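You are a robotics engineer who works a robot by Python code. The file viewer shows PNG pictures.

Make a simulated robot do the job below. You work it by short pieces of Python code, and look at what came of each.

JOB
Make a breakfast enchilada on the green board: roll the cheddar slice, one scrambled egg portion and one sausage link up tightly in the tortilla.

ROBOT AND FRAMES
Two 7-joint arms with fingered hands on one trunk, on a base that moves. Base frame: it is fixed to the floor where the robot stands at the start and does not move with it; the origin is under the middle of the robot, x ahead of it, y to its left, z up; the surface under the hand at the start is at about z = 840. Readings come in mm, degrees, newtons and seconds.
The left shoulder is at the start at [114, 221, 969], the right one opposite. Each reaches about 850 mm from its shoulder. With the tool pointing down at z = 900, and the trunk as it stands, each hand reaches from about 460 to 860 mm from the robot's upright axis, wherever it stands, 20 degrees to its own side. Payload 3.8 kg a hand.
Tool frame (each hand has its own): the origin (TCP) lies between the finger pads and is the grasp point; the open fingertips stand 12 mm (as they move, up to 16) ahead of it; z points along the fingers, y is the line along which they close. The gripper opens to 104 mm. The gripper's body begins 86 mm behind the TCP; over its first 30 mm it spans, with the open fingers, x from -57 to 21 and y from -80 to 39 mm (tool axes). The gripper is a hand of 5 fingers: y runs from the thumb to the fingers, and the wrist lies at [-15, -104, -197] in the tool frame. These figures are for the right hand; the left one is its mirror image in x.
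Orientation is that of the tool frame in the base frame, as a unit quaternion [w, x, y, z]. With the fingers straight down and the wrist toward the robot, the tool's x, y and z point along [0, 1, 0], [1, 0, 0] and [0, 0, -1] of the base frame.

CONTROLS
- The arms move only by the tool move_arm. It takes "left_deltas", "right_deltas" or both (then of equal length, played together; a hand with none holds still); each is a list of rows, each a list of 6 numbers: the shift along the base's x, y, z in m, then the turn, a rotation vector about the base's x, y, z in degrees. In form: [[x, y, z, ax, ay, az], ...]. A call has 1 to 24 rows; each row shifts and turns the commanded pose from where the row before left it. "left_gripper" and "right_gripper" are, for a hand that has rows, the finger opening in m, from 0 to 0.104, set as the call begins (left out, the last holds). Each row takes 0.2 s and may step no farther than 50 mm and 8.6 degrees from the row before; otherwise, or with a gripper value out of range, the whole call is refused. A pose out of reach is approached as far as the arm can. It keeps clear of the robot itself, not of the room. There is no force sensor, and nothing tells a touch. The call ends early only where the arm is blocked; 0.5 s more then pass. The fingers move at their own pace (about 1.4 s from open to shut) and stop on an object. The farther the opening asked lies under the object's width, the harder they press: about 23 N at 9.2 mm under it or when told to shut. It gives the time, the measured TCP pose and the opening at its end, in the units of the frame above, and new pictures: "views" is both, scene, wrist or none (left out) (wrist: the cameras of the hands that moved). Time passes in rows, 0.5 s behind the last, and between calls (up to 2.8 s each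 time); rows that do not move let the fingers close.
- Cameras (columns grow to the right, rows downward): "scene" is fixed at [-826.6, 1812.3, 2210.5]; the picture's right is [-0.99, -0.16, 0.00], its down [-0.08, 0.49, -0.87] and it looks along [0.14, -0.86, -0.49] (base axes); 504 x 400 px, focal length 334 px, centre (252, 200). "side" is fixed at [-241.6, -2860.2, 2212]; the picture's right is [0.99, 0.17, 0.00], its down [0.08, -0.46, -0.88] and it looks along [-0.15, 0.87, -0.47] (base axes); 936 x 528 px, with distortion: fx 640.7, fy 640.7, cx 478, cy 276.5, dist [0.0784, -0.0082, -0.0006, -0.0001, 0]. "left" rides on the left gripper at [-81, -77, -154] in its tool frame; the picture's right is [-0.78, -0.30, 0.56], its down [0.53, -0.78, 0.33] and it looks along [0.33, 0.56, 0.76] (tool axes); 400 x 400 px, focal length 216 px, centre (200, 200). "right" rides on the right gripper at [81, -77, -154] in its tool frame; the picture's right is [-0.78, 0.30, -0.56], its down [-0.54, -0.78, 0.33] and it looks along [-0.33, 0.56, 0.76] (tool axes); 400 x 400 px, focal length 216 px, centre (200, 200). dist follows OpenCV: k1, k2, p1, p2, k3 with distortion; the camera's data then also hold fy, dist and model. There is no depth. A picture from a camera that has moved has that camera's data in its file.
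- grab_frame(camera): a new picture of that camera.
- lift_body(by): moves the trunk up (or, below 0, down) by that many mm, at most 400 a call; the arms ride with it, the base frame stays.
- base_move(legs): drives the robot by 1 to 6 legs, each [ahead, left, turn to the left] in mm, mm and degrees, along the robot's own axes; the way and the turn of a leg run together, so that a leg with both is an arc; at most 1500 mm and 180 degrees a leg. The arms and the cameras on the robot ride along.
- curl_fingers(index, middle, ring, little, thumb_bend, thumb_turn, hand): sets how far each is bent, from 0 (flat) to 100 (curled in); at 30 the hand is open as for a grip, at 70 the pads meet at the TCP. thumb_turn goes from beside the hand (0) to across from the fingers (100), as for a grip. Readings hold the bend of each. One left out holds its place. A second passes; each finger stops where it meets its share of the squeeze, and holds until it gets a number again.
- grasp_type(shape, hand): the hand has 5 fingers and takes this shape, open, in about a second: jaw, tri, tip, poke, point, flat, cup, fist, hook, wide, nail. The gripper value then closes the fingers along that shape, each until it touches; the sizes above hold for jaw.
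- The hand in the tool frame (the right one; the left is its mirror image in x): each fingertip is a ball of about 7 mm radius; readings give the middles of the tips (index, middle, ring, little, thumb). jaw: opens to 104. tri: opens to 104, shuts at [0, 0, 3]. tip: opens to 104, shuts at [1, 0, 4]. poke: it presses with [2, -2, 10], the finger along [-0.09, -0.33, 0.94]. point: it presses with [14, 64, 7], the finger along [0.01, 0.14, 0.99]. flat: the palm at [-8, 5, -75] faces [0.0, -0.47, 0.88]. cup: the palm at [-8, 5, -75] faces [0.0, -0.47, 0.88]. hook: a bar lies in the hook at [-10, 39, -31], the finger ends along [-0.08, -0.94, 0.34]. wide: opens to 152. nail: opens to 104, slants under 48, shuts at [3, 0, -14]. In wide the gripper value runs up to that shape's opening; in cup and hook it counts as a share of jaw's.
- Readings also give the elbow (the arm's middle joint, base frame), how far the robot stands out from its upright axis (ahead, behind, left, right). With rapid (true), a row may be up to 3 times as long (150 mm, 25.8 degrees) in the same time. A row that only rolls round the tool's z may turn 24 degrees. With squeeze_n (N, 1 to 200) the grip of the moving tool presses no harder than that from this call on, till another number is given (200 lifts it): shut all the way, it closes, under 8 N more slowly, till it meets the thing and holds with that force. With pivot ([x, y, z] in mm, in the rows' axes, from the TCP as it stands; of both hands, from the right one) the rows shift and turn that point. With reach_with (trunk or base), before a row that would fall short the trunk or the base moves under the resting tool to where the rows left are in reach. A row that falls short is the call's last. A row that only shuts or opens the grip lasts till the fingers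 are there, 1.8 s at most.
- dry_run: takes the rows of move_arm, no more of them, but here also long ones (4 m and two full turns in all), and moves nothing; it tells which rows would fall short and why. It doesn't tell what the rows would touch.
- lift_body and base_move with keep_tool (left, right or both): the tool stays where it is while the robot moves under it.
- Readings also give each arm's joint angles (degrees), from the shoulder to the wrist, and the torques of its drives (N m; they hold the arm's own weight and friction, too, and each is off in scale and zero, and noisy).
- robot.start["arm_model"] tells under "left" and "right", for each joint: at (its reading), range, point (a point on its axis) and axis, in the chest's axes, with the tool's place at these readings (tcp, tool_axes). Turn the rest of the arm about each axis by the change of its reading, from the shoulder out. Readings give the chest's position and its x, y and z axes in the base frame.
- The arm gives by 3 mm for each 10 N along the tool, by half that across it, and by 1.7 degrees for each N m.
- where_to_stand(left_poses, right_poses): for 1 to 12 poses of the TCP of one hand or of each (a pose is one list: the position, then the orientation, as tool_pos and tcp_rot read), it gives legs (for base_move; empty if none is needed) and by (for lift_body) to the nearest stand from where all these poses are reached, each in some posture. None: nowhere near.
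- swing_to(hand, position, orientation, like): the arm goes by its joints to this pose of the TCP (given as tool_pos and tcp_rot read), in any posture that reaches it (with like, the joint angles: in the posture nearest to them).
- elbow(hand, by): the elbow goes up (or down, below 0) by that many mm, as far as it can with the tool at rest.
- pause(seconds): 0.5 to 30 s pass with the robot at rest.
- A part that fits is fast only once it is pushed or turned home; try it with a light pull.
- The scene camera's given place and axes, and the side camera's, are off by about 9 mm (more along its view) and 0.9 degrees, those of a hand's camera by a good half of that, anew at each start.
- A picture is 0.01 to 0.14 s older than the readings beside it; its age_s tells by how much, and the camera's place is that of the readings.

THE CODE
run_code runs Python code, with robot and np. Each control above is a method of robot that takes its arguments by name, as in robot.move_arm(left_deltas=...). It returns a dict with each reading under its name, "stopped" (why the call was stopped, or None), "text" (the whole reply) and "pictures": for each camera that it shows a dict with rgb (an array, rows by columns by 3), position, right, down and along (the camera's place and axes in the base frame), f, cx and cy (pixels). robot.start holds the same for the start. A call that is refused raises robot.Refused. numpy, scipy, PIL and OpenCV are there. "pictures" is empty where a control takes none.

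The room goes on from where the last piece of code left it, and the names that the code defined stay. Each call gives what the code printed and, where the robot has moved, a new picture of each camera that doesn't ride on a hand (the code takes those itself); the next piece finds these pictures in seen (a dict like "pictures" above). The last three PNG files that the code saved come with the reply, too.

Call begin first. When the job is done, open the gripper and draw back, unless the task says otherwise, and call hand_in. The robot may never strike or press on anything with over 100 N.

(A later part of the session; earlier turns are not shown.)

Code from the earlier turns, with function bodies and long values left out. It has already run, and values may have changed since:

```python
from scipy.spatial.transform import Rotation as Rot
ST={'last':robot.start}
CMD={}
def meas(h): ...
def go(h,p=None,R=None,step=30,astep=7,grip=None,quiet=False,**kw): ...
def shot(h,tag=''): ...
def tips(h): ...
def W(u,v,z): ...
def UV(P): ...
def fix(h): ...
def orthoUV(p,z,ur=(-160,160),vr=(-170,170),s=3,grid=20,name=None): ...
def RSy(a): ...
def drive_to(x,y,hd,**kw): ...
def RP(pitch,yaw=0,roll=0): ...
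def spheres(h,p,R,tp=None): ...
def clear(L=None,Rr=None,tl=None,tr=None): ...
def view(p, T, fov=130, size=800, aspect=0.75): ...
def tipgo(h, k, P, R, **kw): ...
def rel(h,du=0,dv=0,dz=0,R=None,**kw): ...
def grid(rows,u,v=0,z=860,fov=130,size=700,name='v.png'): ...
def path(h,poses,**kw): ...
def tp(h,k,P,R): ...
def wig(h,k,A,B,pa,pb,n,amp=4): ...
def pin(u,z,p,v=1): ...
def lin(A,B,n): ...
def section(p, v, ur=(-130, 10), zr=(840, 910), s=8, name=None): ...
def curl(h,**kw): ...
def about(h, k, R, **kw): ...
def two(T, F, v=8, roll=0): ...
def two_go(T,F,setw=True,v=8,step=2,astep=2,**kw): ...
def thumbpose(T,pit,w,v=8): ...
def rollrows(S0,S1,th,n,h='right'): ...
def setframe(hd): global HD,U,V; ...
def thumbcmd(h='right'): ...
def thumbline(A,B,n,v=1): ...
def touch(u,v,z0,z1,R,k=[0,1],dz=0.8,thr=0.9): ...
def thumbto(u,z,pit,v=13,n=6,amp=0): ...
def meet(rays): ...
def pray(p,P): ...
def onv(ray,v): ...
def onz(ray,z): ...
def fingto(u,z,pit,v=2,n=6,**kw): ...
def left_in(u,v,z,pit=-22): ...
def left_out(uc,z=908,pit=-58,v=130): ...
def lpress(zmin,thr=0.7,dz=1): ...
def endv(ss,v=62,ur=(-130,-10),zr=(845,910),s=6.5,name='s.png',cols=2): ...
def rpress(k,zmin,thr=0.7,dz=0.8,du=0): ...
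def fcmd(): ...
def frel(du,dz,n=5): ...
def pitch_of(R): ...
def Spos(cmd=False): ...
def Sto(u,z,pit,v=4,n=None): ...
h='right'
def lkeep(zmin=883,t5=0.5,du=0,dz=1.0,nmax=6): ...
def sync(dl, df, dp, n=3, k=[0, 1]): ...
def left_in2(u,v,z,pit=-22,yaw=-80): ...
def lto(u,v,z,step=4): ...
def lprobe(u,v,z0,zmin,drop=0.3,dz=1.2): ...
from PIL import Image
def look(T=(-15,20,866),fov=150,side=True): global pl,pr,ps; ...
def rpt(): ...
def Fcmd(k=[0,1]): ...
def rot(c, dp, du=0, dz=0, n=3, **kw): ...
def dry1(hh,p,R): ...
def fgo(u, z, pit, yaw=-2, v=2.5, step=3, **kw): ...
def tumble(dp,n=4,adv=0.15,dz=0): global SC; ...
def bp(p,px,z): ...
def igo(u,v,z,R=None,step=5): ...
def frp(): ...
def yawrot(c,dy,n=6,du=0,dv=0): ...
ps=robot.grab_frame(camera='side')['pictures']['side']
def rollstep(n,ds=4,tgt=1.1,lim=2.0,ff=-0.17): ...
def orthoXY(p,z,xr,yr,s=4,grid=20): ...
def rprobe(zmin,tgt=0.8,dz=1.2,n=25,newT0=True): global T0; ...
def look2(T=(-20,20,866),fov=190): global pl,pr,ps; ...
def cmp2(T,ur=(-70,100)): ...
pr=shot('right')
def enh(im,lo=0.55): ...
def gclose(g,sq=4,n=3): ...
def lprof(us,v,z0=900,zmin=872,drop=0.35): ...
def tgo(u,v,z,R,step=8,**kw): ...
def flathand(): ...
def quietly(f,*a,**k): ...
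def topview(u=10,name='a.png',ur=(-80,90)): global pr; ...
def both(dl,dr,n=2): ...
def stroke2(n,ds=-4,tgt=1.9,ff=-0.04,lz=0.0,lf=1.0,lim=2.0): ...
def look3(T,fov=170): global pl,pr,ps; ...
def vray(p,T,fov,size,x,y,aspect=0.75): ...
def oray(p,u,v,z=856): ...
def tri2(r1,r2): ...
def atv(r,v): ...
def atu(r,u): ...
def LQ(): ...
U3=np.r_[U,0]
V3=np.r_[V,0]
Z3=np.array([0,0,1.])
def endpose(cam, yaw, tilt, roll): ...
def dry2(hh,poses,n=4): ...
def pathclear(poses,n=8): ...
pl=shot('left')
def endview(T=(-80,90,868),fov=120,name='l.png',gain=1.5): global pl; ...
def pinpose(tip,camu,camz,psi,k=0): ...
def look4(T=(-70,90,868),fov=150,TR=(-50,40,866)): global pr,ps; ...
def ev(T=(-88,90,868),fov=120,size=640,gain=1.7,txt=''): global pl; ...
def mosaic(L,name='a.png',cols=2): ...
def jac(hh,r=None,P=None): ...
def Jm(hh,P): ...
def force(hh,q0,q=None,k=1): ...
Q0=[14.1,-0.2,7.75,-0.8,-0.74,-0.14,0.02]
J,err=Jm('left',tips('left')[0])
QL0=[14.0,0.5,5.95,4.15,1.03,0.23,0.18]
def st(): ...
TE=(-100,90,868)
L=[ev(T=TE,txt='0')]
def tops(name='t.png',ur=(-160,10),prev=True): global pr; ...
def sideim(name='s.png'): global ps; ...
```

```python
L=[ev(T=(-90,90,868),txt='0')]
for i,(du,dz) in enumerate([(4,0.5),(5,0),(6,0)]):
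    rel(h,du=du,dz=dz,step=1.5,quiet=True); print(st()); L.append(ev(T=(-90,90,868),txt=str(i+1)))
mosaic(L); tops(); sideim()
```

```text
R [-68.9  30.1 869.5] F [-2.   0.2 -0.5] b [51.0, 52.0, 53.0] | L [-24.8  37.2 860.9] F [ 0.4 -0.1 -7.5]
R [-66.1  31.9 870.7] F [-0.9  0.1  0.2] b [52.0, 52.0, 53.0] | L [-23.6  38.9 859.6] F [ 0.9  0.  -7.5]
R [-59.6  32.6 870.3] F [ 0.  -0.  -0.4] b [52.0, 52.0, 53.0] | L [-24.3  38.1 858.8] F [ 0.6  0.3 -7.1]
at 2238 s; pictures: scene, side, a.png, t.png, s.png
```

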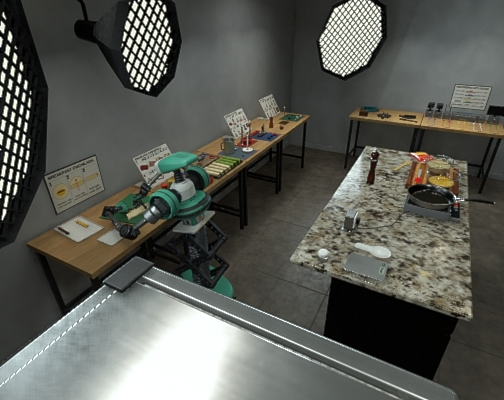

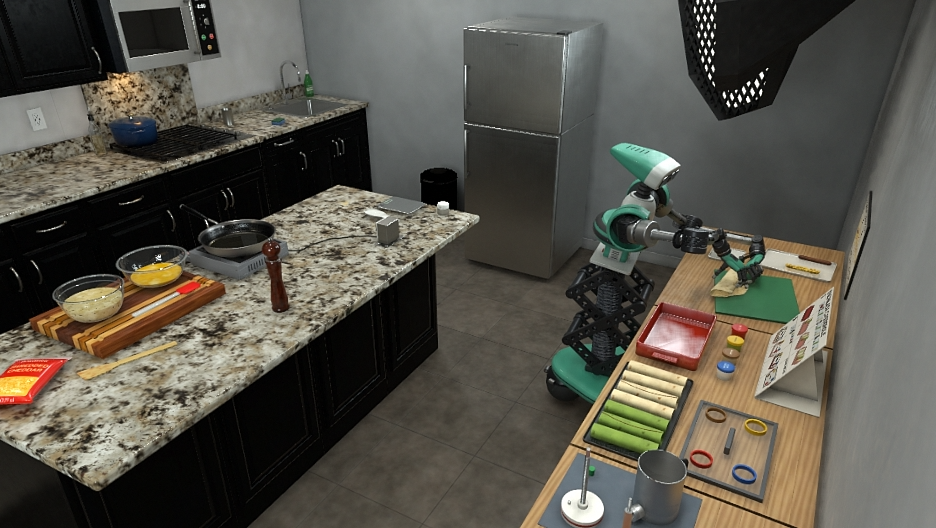

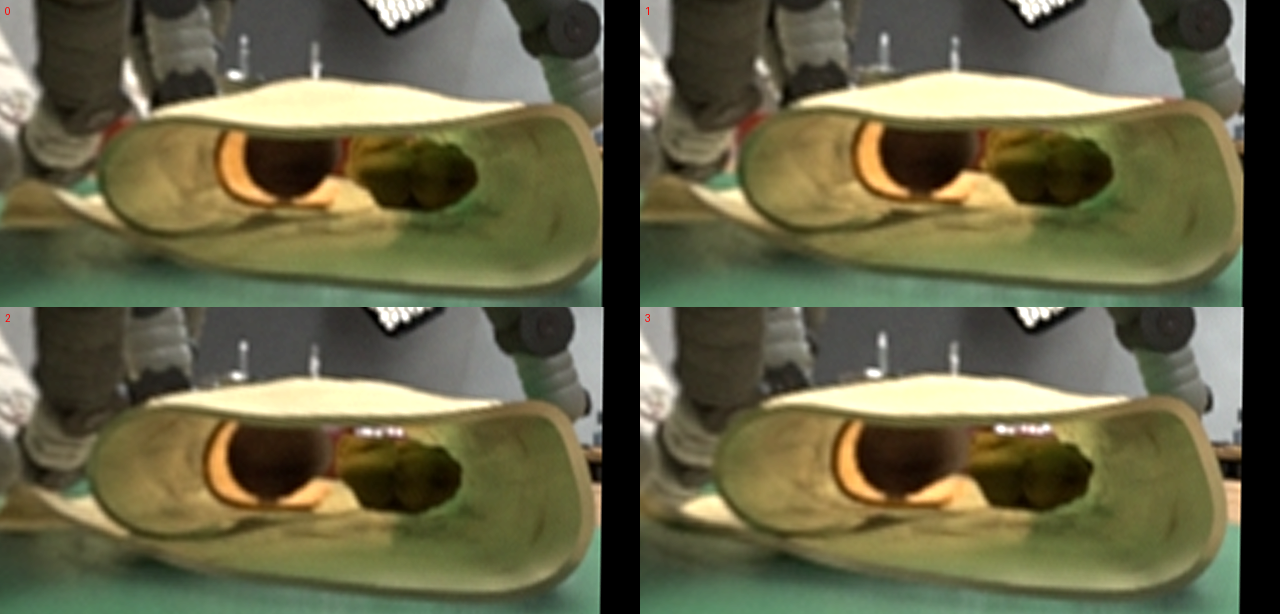

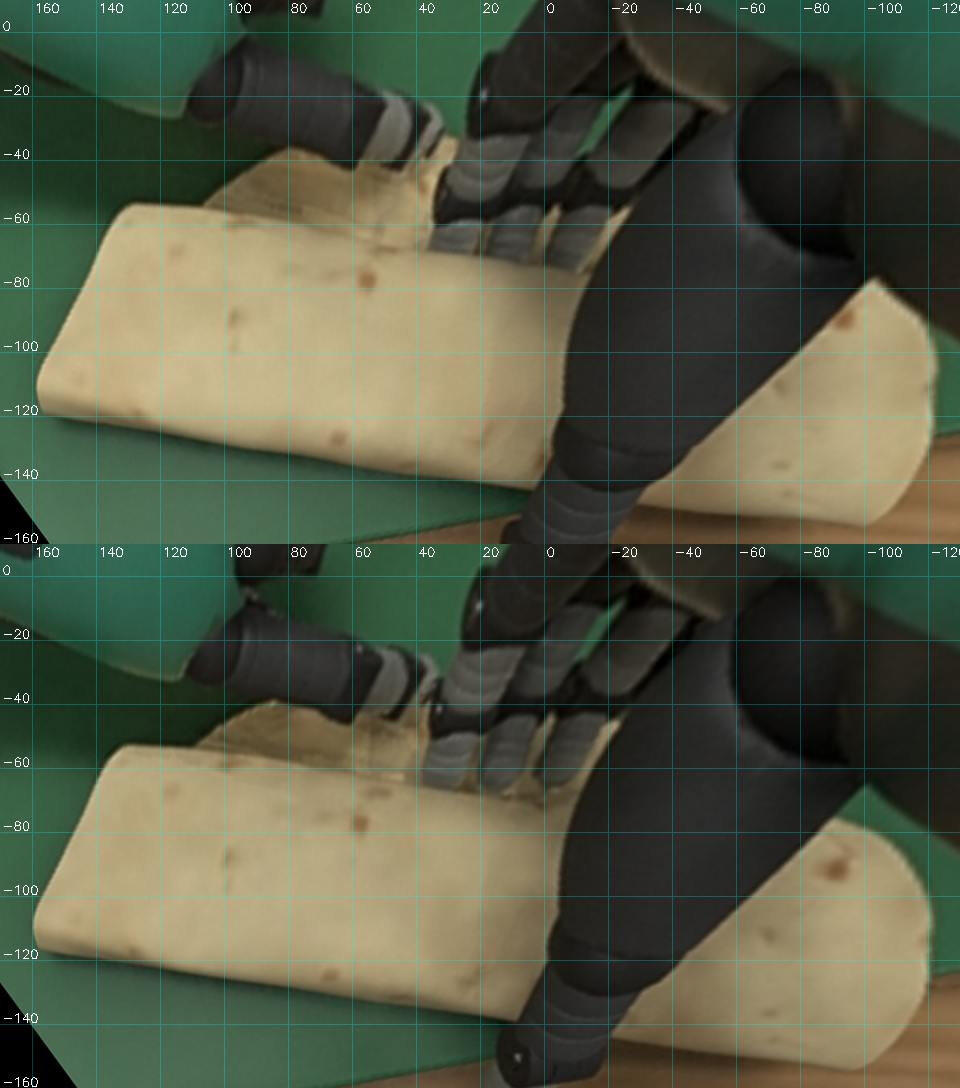

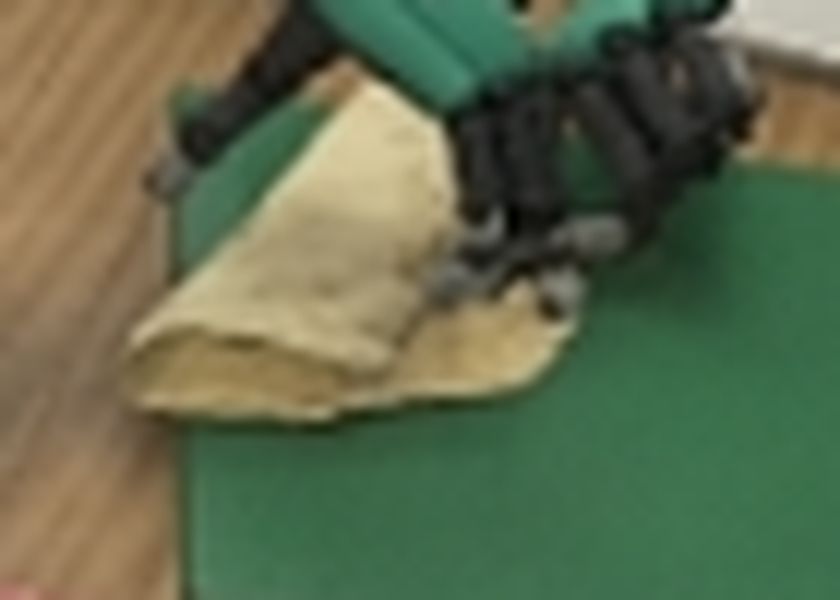

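```python
rel('left',dz=3,step=1.5,quiet=True); print(st()); rel('left',dz=4,step=2,quiet=True); print(st()); rel('left',dz=4,step=2,quiet=True); print(st())
L=[ev(T=(-70,90,868),fov=160,size=900,txt='0')]
rel('left',du=20,dv=25,dz=8,step=6,quiet=True); print(st())
L.append(ev(T=(-70,90,868),fov=160,size=900,txt='1')); mosaic(L,cols=1)
tops(); sideim()
```

```text
R [-59.4  32.3 870.3] F [ 0.2 -0.3 -0.6] b [52.0, 52.0, 53.0] | L [-24.8  37.6 861. ] F [ 0.8  0.1 -5.3]
R [-60.3  33.2 868.9] F [-0.2 -0.1 -0.3] b [52.0, 52.0, 53.0] | L [-25.   37.6 860.4] F [ 0.   0.2 -0. ]
R [-60.4  33.3 868.8] F [-0.1 -0.1 -0.5] b [52.0, 52.0, 53.0] | L [-23.9  35.8 867.1] F [-0.2  0.4  0.1]
R [-60.4  33.3 868.8] F [-0.3 -0.1 -0. ] b [52.0, 52.0, 53.0] | L [ -4.6  62.8 873.5] F [-0.3 -0.   0.1]
at 2242 s; pictures: scene, side, a.png, t.png, s.png
```

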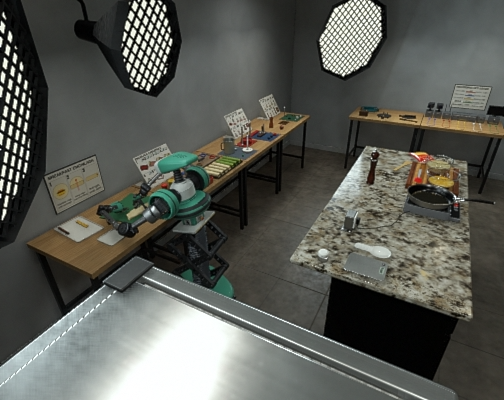

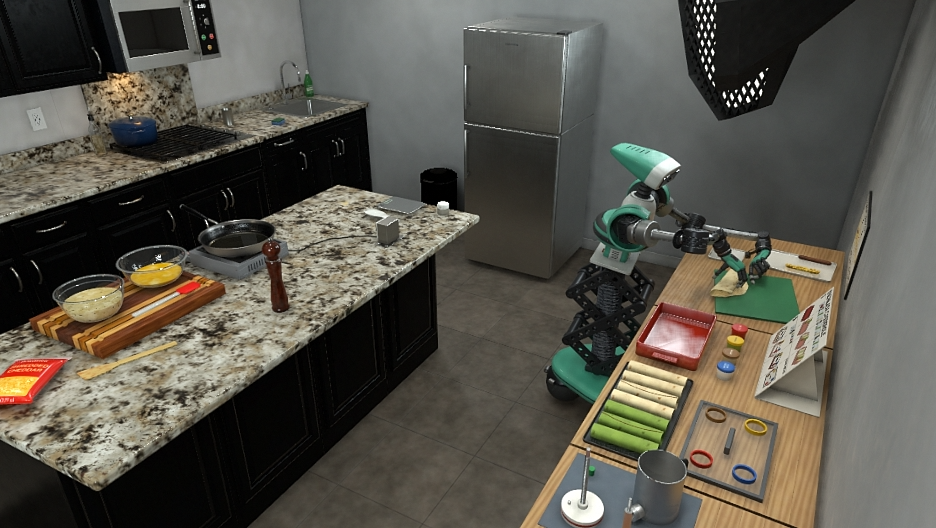

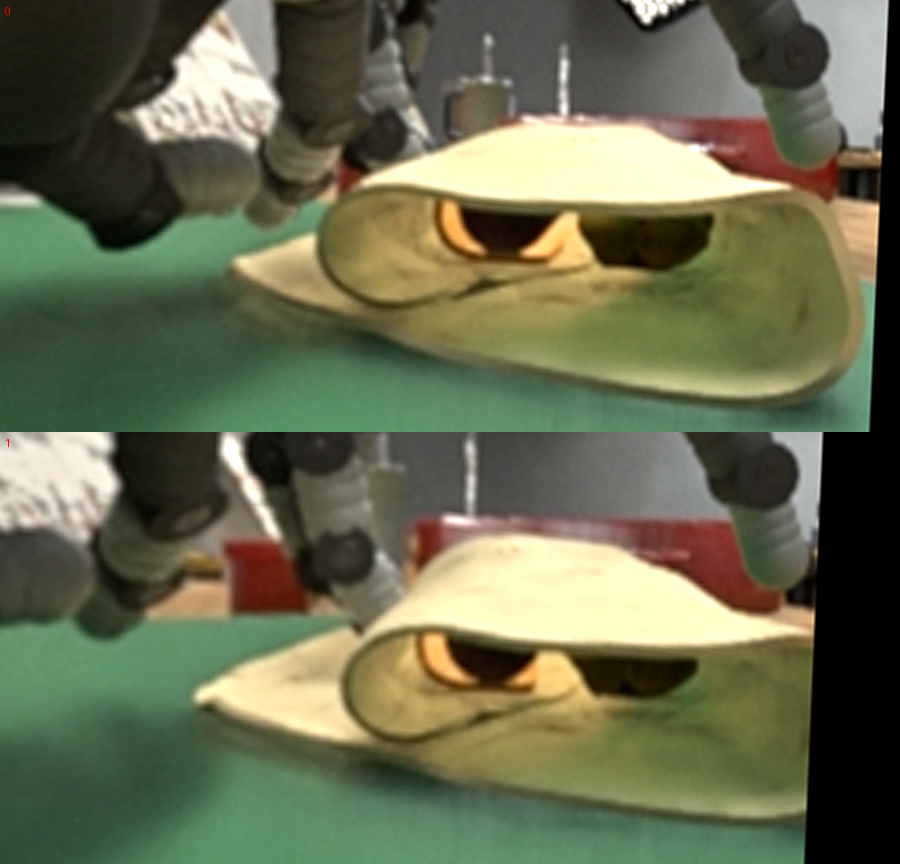

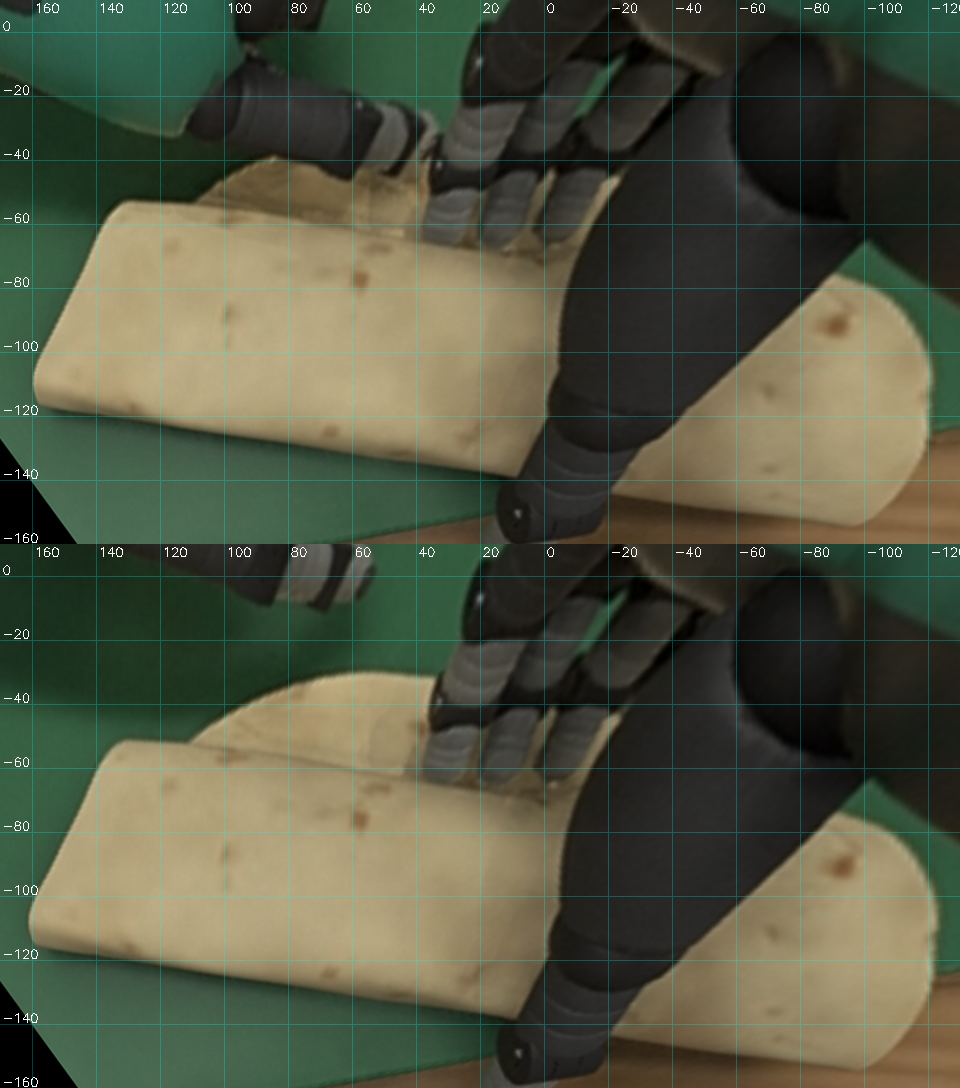

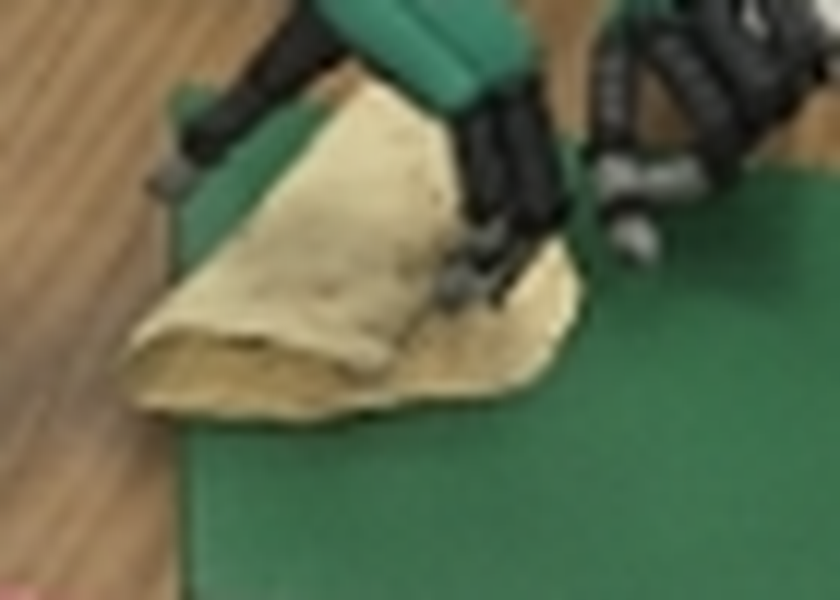

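```python
print(dry2('left',[(CMD['left'][0]+U3*45+V3*5,CMD['left'][1])]))
rel('left',du=45,dv=5,dz=0,step=10,quiet=True); print(st(),clear())
igo(-56,20,868); igo(-57,17,863.5); print(st())
for i in range(8):
    rel(h,dz=-1.0,step=2,quiet=True); print(st())
    if force(h,Q0)[2]<-3.2: break
print(np.round(UV(tips(h)),1).tolist())
```

```text
every row is in reach left fingertips at the last pose, as now bent (base frame): [[561.0, -225.0, 874.0], [605.0, -154.0, 916.0], [612.0, -154.0, 931.0], [616.0, -156.0, 943.0], [574.0, -186.0, 882.0]]
R [-60.3  33.2 868.7] F [-0.6 -0.2  0. ] b [52.0, 52.0, 53.0] | L [ 41.6  66.3 873.6] F [-0.5 -1.1 -0.5] (59, 4, 4, 865, 861)
R [-57.6  15.  865.4] F [-0.1 -0.3 -0.2] b [52.0, 52.0, 53.0] | L [ 41.6  66.4 873.3] F [-0.8 -1.1 -0.1]
R [-56.7  14.2 863.8] F [ 0.9  0.4 -1.6] b [52.0, 52.0, 53.0] | L [ 41.6  66.4 873.3] F [-0.8 -0.7  0.1]
R [-58.   15.4 861.1] F [-0.2 -0.1 -0.5] b [52.0, 52.0, 53.0] | L [ 41.6  66.4 873.3] F [-0.6 -1.  -0. ]
R [-58.1  12.5 861.5] F [-0.4 -0.6 -1.1] b [52.0, 52.0, 53.0] | L [ 41.6  66.5 873.4] F [-0.7 -1.1 -0.3]
R [-57.8  12.7 861.4] F [ 0.2 -0.4 -3. ] b [52.0, 53.0, 53.0] | L [ 41.5  66.5 873.4] F [-0.7 -0.9 -0. ]
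R [-57.9  12.6 861.2] F [-0.3 -0.8 -5.3] b [52.0, 53.0, 53.0] | L [ 41.4  66.4 873.4] F [-0.8 -1.  -0.1]
[[-57.9, 12.6, 861.2], [-57.9, -3.4, 862.3], [-57.9, -20.8, 864.8], [-44.7, -35.2, 876.3], [-157.9, -0.1, 873.3]]
at 2249 s; pictures: scene, side
```

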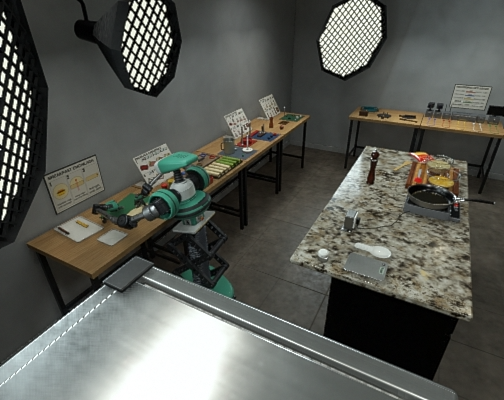

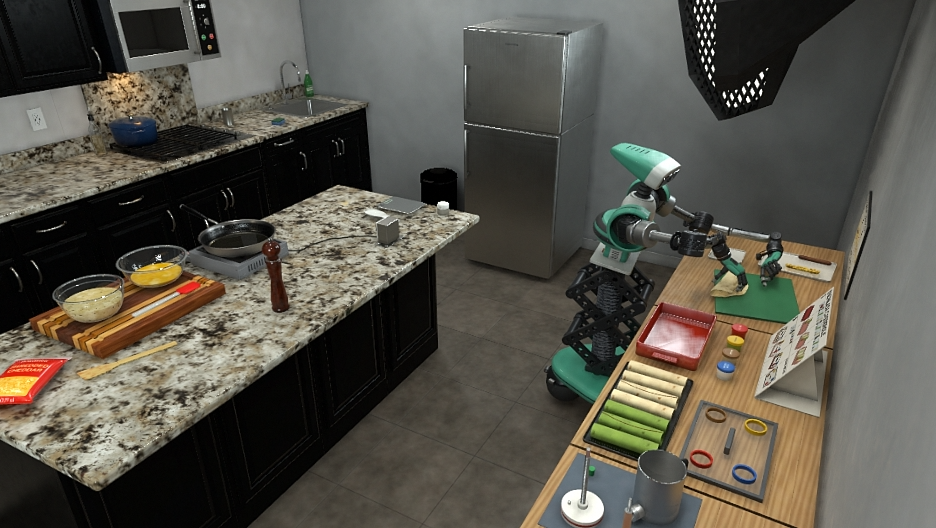

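```python
rel(h,dz=0.5,step=2,quiet=True); print(st())
for k in range(2):
    P=UV(tips(h))[0]
    path(h,yawrot((P[0],P[1]-8),2.5,n=5,du=10,dv=0)); print(st())
tops(ur=(-150,20)); sideim(); mosaic([ev(T=(-60,90,868),fov=160,size=900)],cols=1)
```

```text
R [-58.3  12.5 861.3] F [-1.6 -1.2 -2.5] b [52.0, 53.0, 53.0] | L [ 41.5  66.4 873.3] F [-0.7 -1.2 -0.1]
R [-49.9  13.8 859.4] F [ 0.8  0.2 -1.7] b [54.0, 53.0, 53.0] | L [ 41.4  66.4 873.5] F [-0.6 -0.9  0. ]
R [-41.8  13.6 859.3] F [ 1.1 -0.3 -2.5] b [54.0, 53.0, 53.0] | L [ 41.3  66.4 873.6] F [-0.7 -1.  -0.1]
at 2252 s; pictures: scene, side, t.png, s.png, a.png
```

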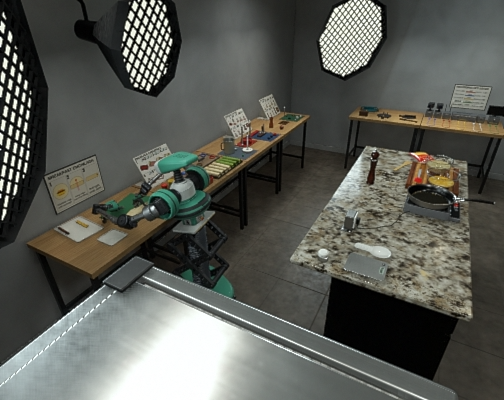

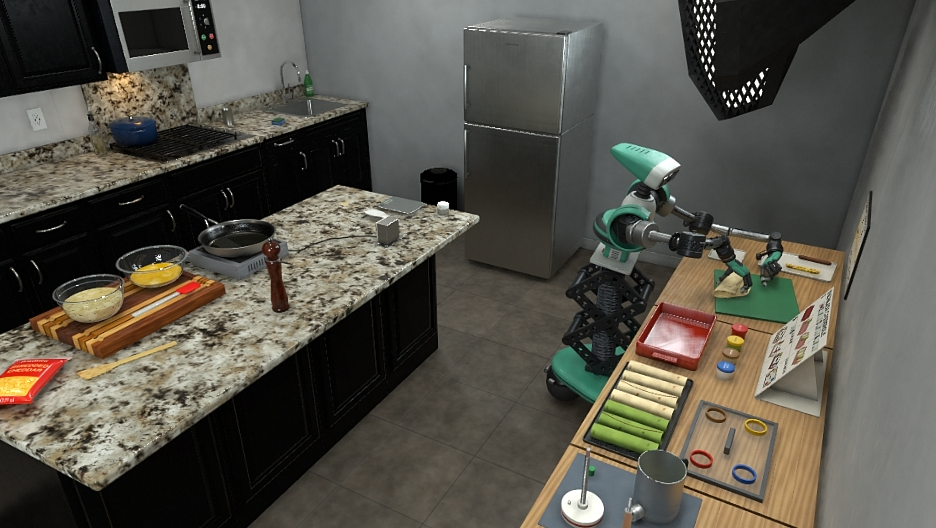

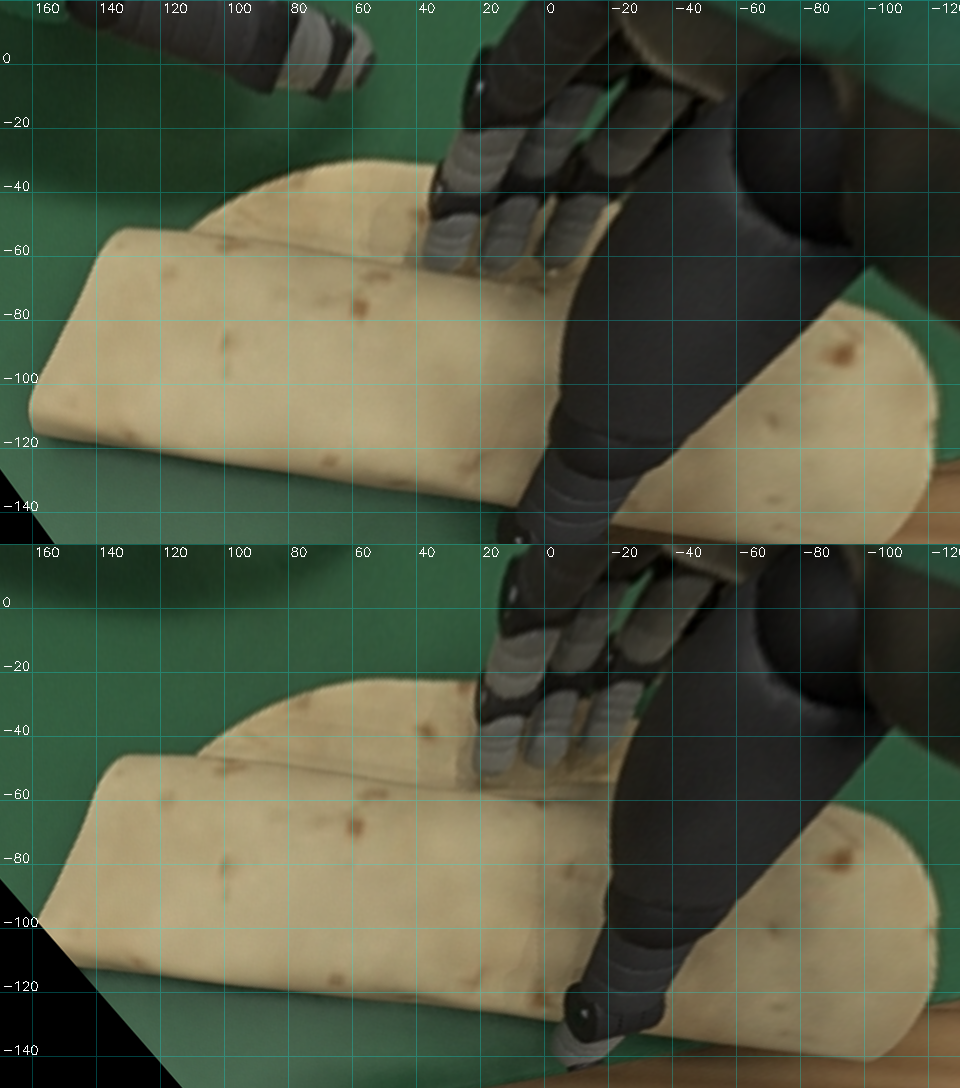

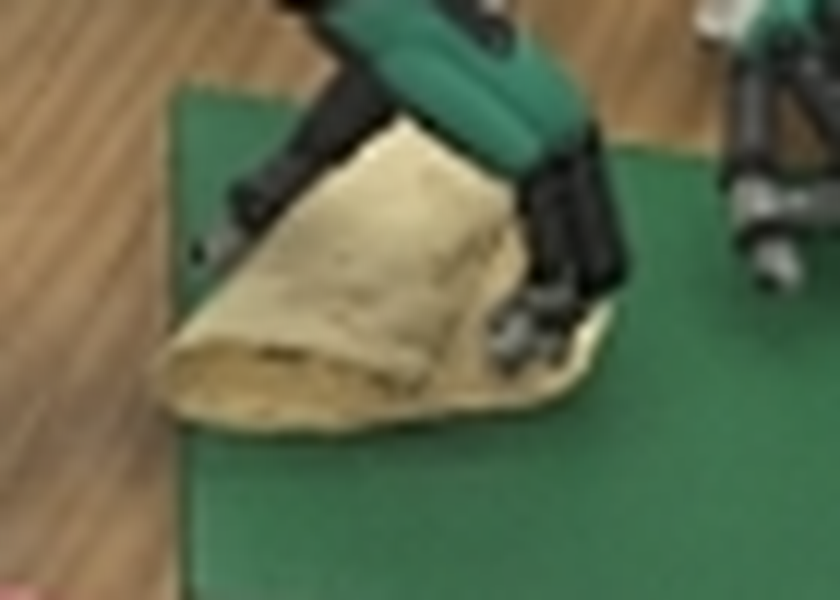

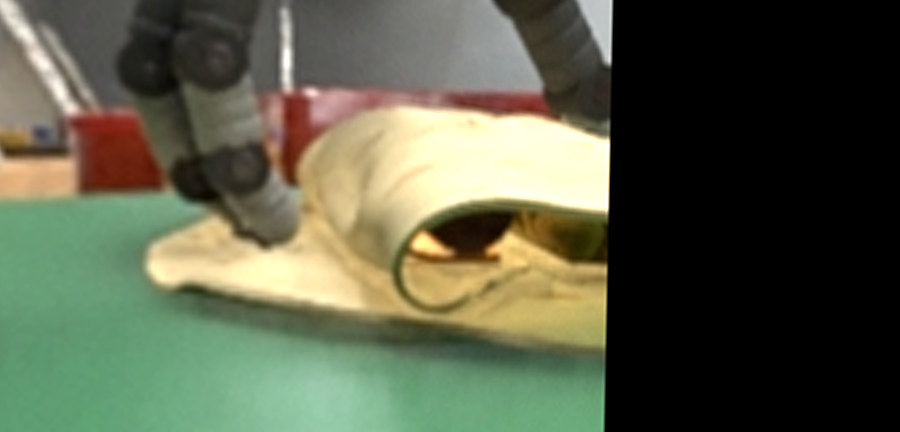

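```python
rel(h,dz=-0.6,step=2,quiet=True)
for k in range(2):
    P=UV(tips(h))[0]
    path(h,yawrot((P[0],P[1]-8),2.0,n=5,du=11,dv=0)); print(st())
tops(ur=(-140,30)); sideim()
```

```text
R [-29.5  13.  860.5] F [ 1.6  0.1 -3.7] b [55.0, 53.0, 53.0] | L [ 41.4  66.5 873.6] F [-1.  -0.8 -0. ]
R [-20.   13.3 859.3] F [ 1.3 -0.3 -2.7] b [55.0, 53.0, 53.0] | L [ 41.2  66.4 873.7] F [-0.7 -0.7 -0.1]
at 2255 s; pictures: scene, side, t.png, s.png
```

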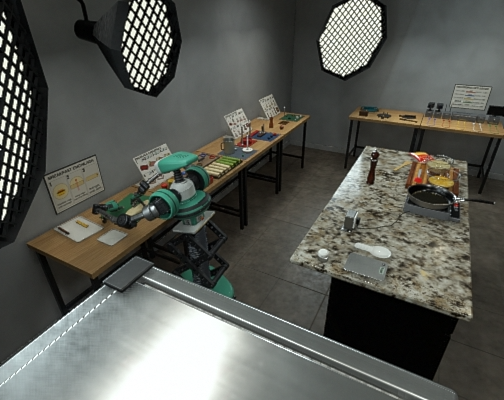

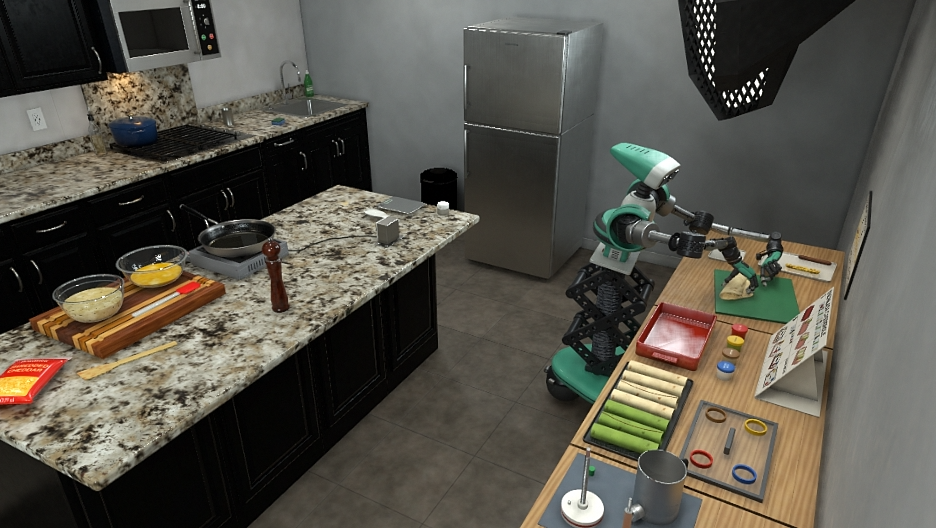

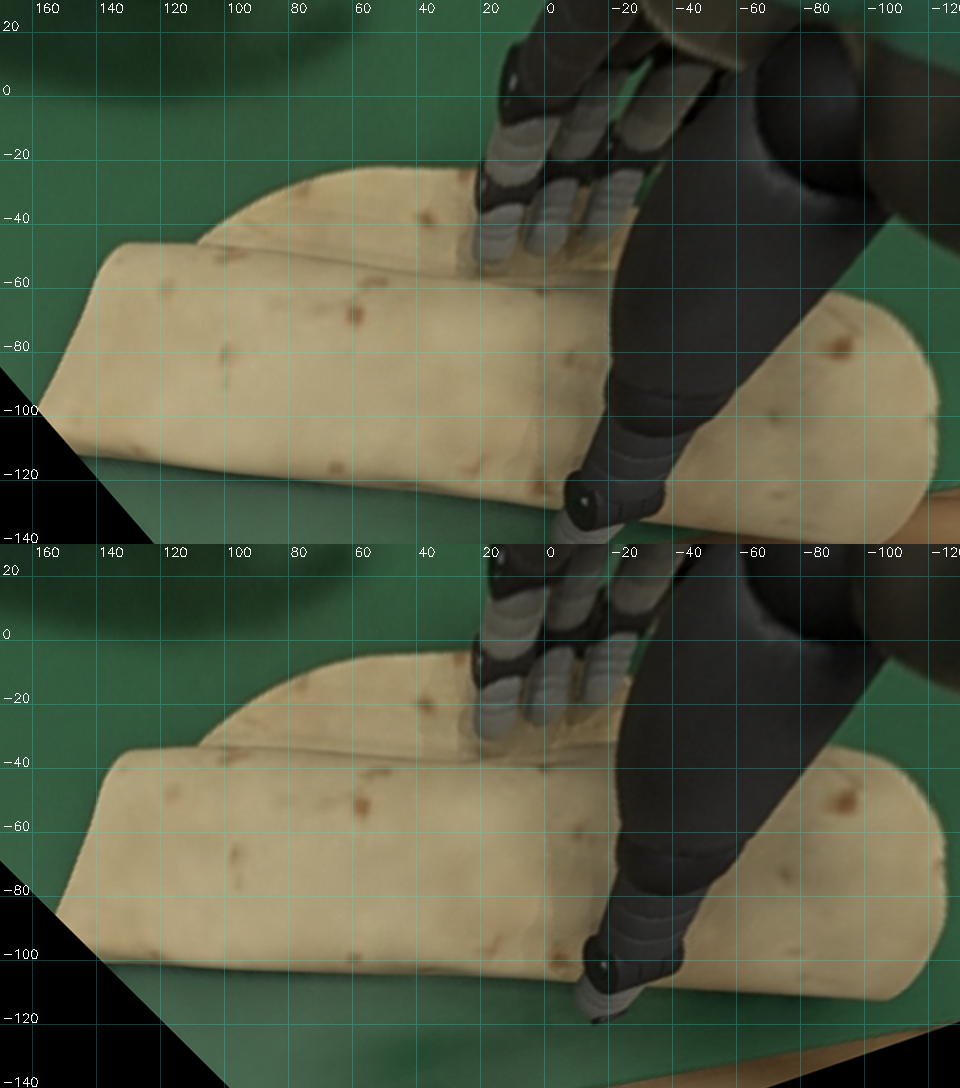

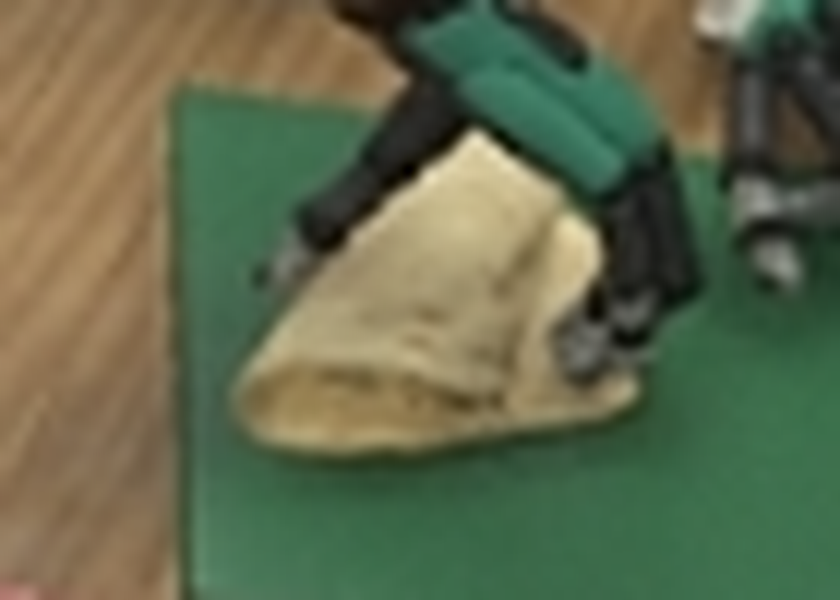

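```python
p,R=pinpose((-6,44,867),-60,877,8)
print(pathclear([(p+[0,0,8],R),(p,R)]))
go('left',p+[0,0,8],R,step=8,astep=3,quiet=True); go('left',p,R,step=4,astep=3,quiet=True); print(st())
QL0=LQ()
mosaic([ev(T=(-68,90,868),fov=130,size=1100)],cols=1); print(UV(pl['position']))
tops(ur=(-140,30),prev=False)
```

```text
[(8, 859), (8, 851)]
R [-19.9  13.2 859.4] F [ 1.  -0.4 -2.5] b [55.0, 53.0, 53.0] | L [ -6.   42.  866.2] F [ 0.1 -0.7 -0.1]
[-59.46561202 253.27095238 872.06030384]
at 2258 s; pictures: scene, side, a.png, t.png
```

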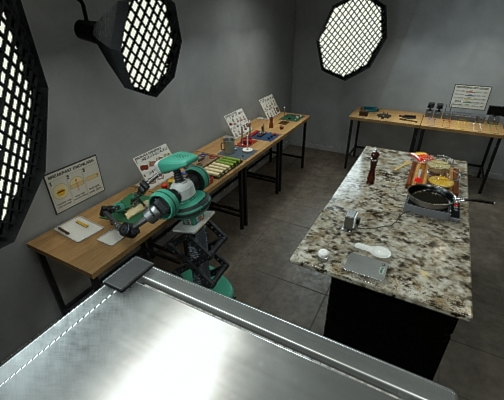

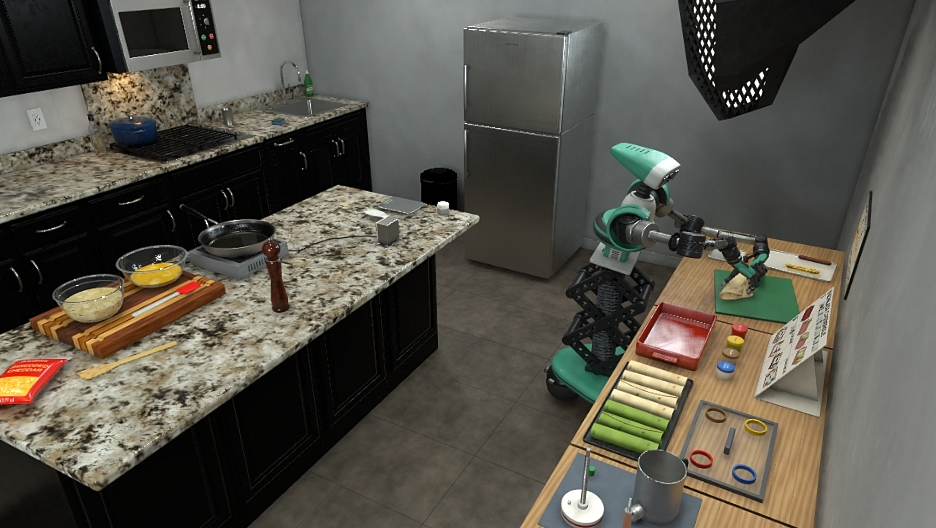

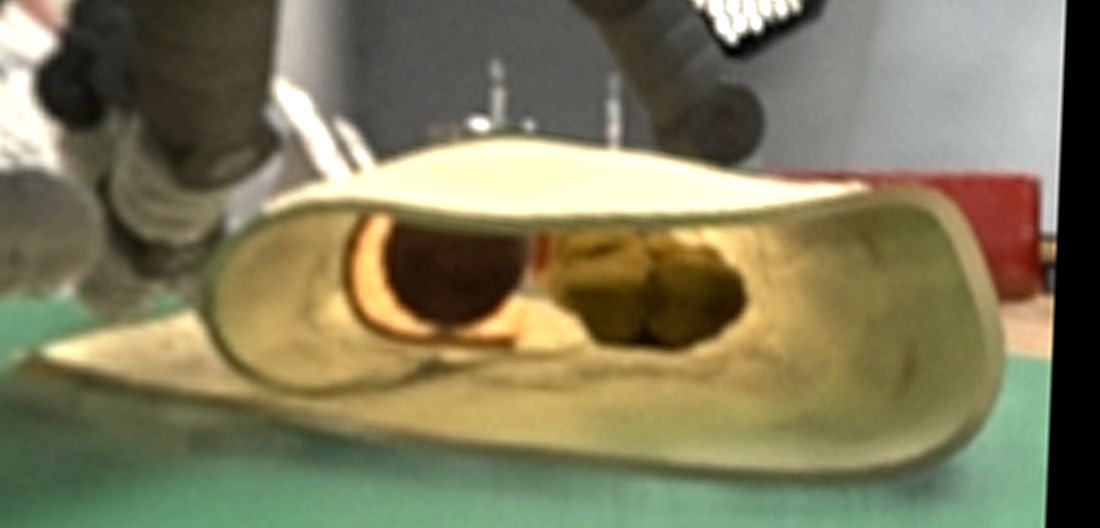

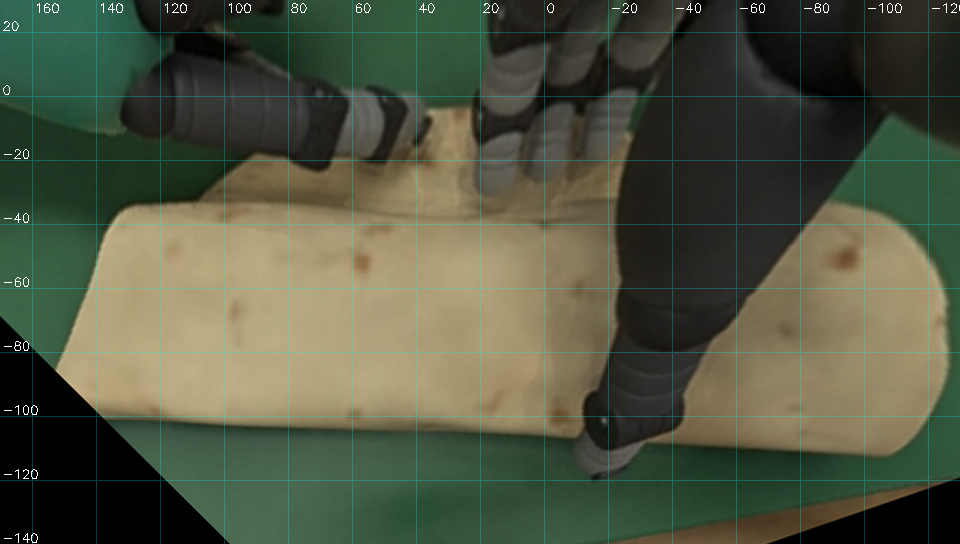

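```python
rel(h,dz=5,step=2,quiet=True); rel(h,dz=20,du=-3,step=5,quiet=True); rel(h,dz=22,du=-8,dv=-3,step=8,quiet=True); fix(h)
curl(h,index=59,middle=59,ring=60,little=45,thumb_bend=57)
print(ST['last']['right_fingertips'],ST['last']['right_bend']); print(np.round(UV(tips(h)),1).tolist())
pL=pinpose((-5,32,859),-59,875,8)
for (u,v,z,pt) in [(-34,16,905,15),(-34,16,890,29),(-34,16,866,29),(-40,16,863,29),(-60,16,866,29),(-60,16,866,36)]:
    R=RP(pt,-1,0); pose=tp(h,0,W(u,v,z),R)
    print(u,v,z,pt,clear(L=pL,Rr=pose),np.round(UV(pose[0]+R.apply(np.array(ST['last']['right_fingertips'])))).tolist(),dry2(h,[pose])[:60])
```

```text
[[6.6, 20.6, 3.5], [-10.9, 22.5, 4.2], [-28.1, 20.0, -0.4], [-42.4, 42.3, -12.0], [-0.3, -26.8, 2.3]] [59.0, 59.0, 60.0, 46.0, 56.0, 100.0]
[[-36.8, 11.1, 906.8], [-32.2, -5.9, 906.1], [-31.7, -23.2, 911.0], [-6.9, -33.7, 921.4], [-82.4, -3.1, 910.7]]
-34 16 905 15 (23, 4, 0, 849, 894) [[-34.0, 16.0, 905.0], [-33.0, -2.0, 904.0], [-34.0, -19.0, 909.0], [-10.0, -33.0, 914.0], [-80.0, 10.0, 918.0]] every row is in reach right fingertips at the last pose, as 
-34 16 890 29 (17, 2, 0, 849, 878) [[-34.0, 16.0, 890.0], [-33.0, -2.0, 888.0], [-33.0, -19.0, 894.0], [-8.0, -33.0, 893.0], [-75.0, 10.0, 914.0]] every row is in reach right fingertips at the last pose, as 
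-34 16 866 29 (6, 1, 1, 849, 854) [[-34.0, 16.0, 866.0], [-33.0, -2.0, 864.0], [-33.0, -19.0, 870.0], [-8.0, -33.0, 869.0], [-75.0, 10.0, 890.0]] every row is in reach right fingertips at the last pose, as 
-40 16 863 29 (7, 1, 2, 849, 851) [[-40.0, 16.0, 863.0], [-39.0, -2.0, 861.0], [-39.0, -19.0, 867.0], [-14.0, -33.0, 866.0], [-81.0, 10.0, 887.0]] every row is in reach right fingertips at the last pose, as 
-60 16 866 29 (14, 2, 4, 849, 854) [[-60.0, 16.0, 866.0], [-59.0, -2.0, 864.0], [-59.0, -19.0, 870.0], [-34.0, -33.0, 869.0], [-101.0, 10.0, 890.0]] every row is in reach right fingertips at the last pose, as 
-60 16 866 36 (11, 1, 4, 849, 854) [[-60.0, 16.0, 866.0], [-59.0, -2.0, 864.0], [-59.0, -19.0, 870.0], [-34.0, -33.0, 866.0], [-98.0, 10.0, 895.0]] every row is in reach right fingertips at the last pose, as
at 2262 s; pictures: scene, side
```

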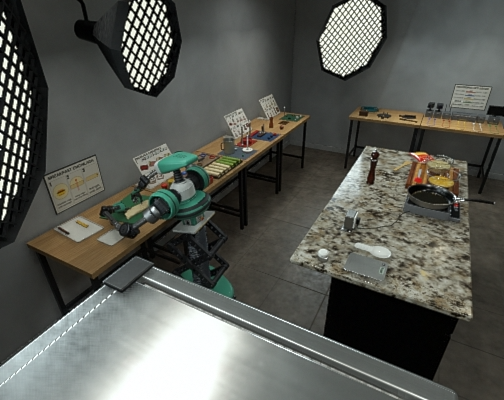

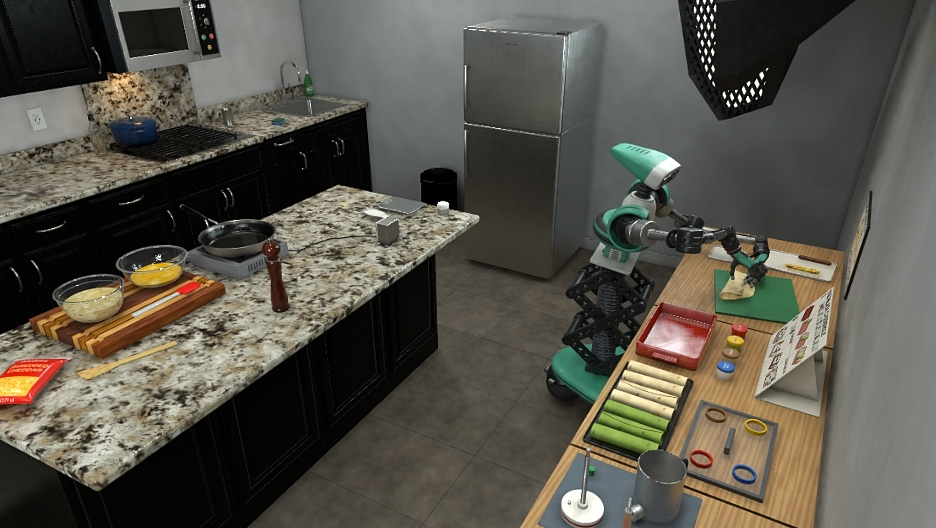

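```python
p,R=pinpose((-6,33,865),-59,880,8); go('left',p,R,step=4,astep=3,quiet=True); QL0=LQ(); print(st())
for i in range(10):
    rel('left',dz=-1.1,step=3,quiet=True); F=force('left',QL0,k=0); P=UV(tips('left'))[0]
    print(np.round(P,1),F)
    if F[2]<-5 or P[2]<856: break
curl(h,little=62)
igo(-32,16,900,RP(15,-1,0),step=6); igo(-32,16,885,RP(26,-1,0),step=5)
Q0=ST['last']['right_joint torques']; print(st(),np.round(UV(tips(h)),1).tolist())
mosaic([ev(T=(-68,90,868),fov=130,size=1100)],cols=1); print(UV(pl['position']))
tops(ur=(-140,30),prev=False)
```

```text
R [-36.6  10.9 906.4] F [-0.5  0.5  0.5] b [59.0, 59.0, 60.0] | L [ -6.7  31.9 864.6] F [0. 0. 0.]
[ -4.1  31.5 863.7] [ 0.2 -0.5 -0.2]
[ -4.4  33.8 863.5] [-0.3 -0.   0.2]
[ -4.5  33.4 861.1] [-0.3 -0.4 -0.4]
[ -4.5  33.6 859.5] [-0.7 -0.1 -1. ]
[ -4.6  33.8 859.5] [-0.6 -0.2 -1.3]
[ -6.   33.4 858.7] [-0.4 -1.3 -3.3]
[ -5.6  32.6 858.4] [-0.9 -0.1 -4.3]
[ -4.9  33.5 858. ] [-0.2 -0.1 -4.9]
[ -4.7  33.7 857.8] [ 0.  -0.4 -6. ]
R [-31.3  15.7 884.3] F [0. 0. 0.] b [59.0, 59.0, 60.0] | L [ -5.4  32.8 857.9] F [ 0.4 -0.4 -6.6] [[-31.3, 15.7, 884.3], [-30.2, -1.8, 882.8], [-30.8, -19.0, 887.9], [-26.2, -34.2, 898.5], [-73.0, 9.4, 905.5]]
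[-58.65862722 242.54805119 869.14428993]
at 2273 s; pictures: scene, side, a.png, t.png
```

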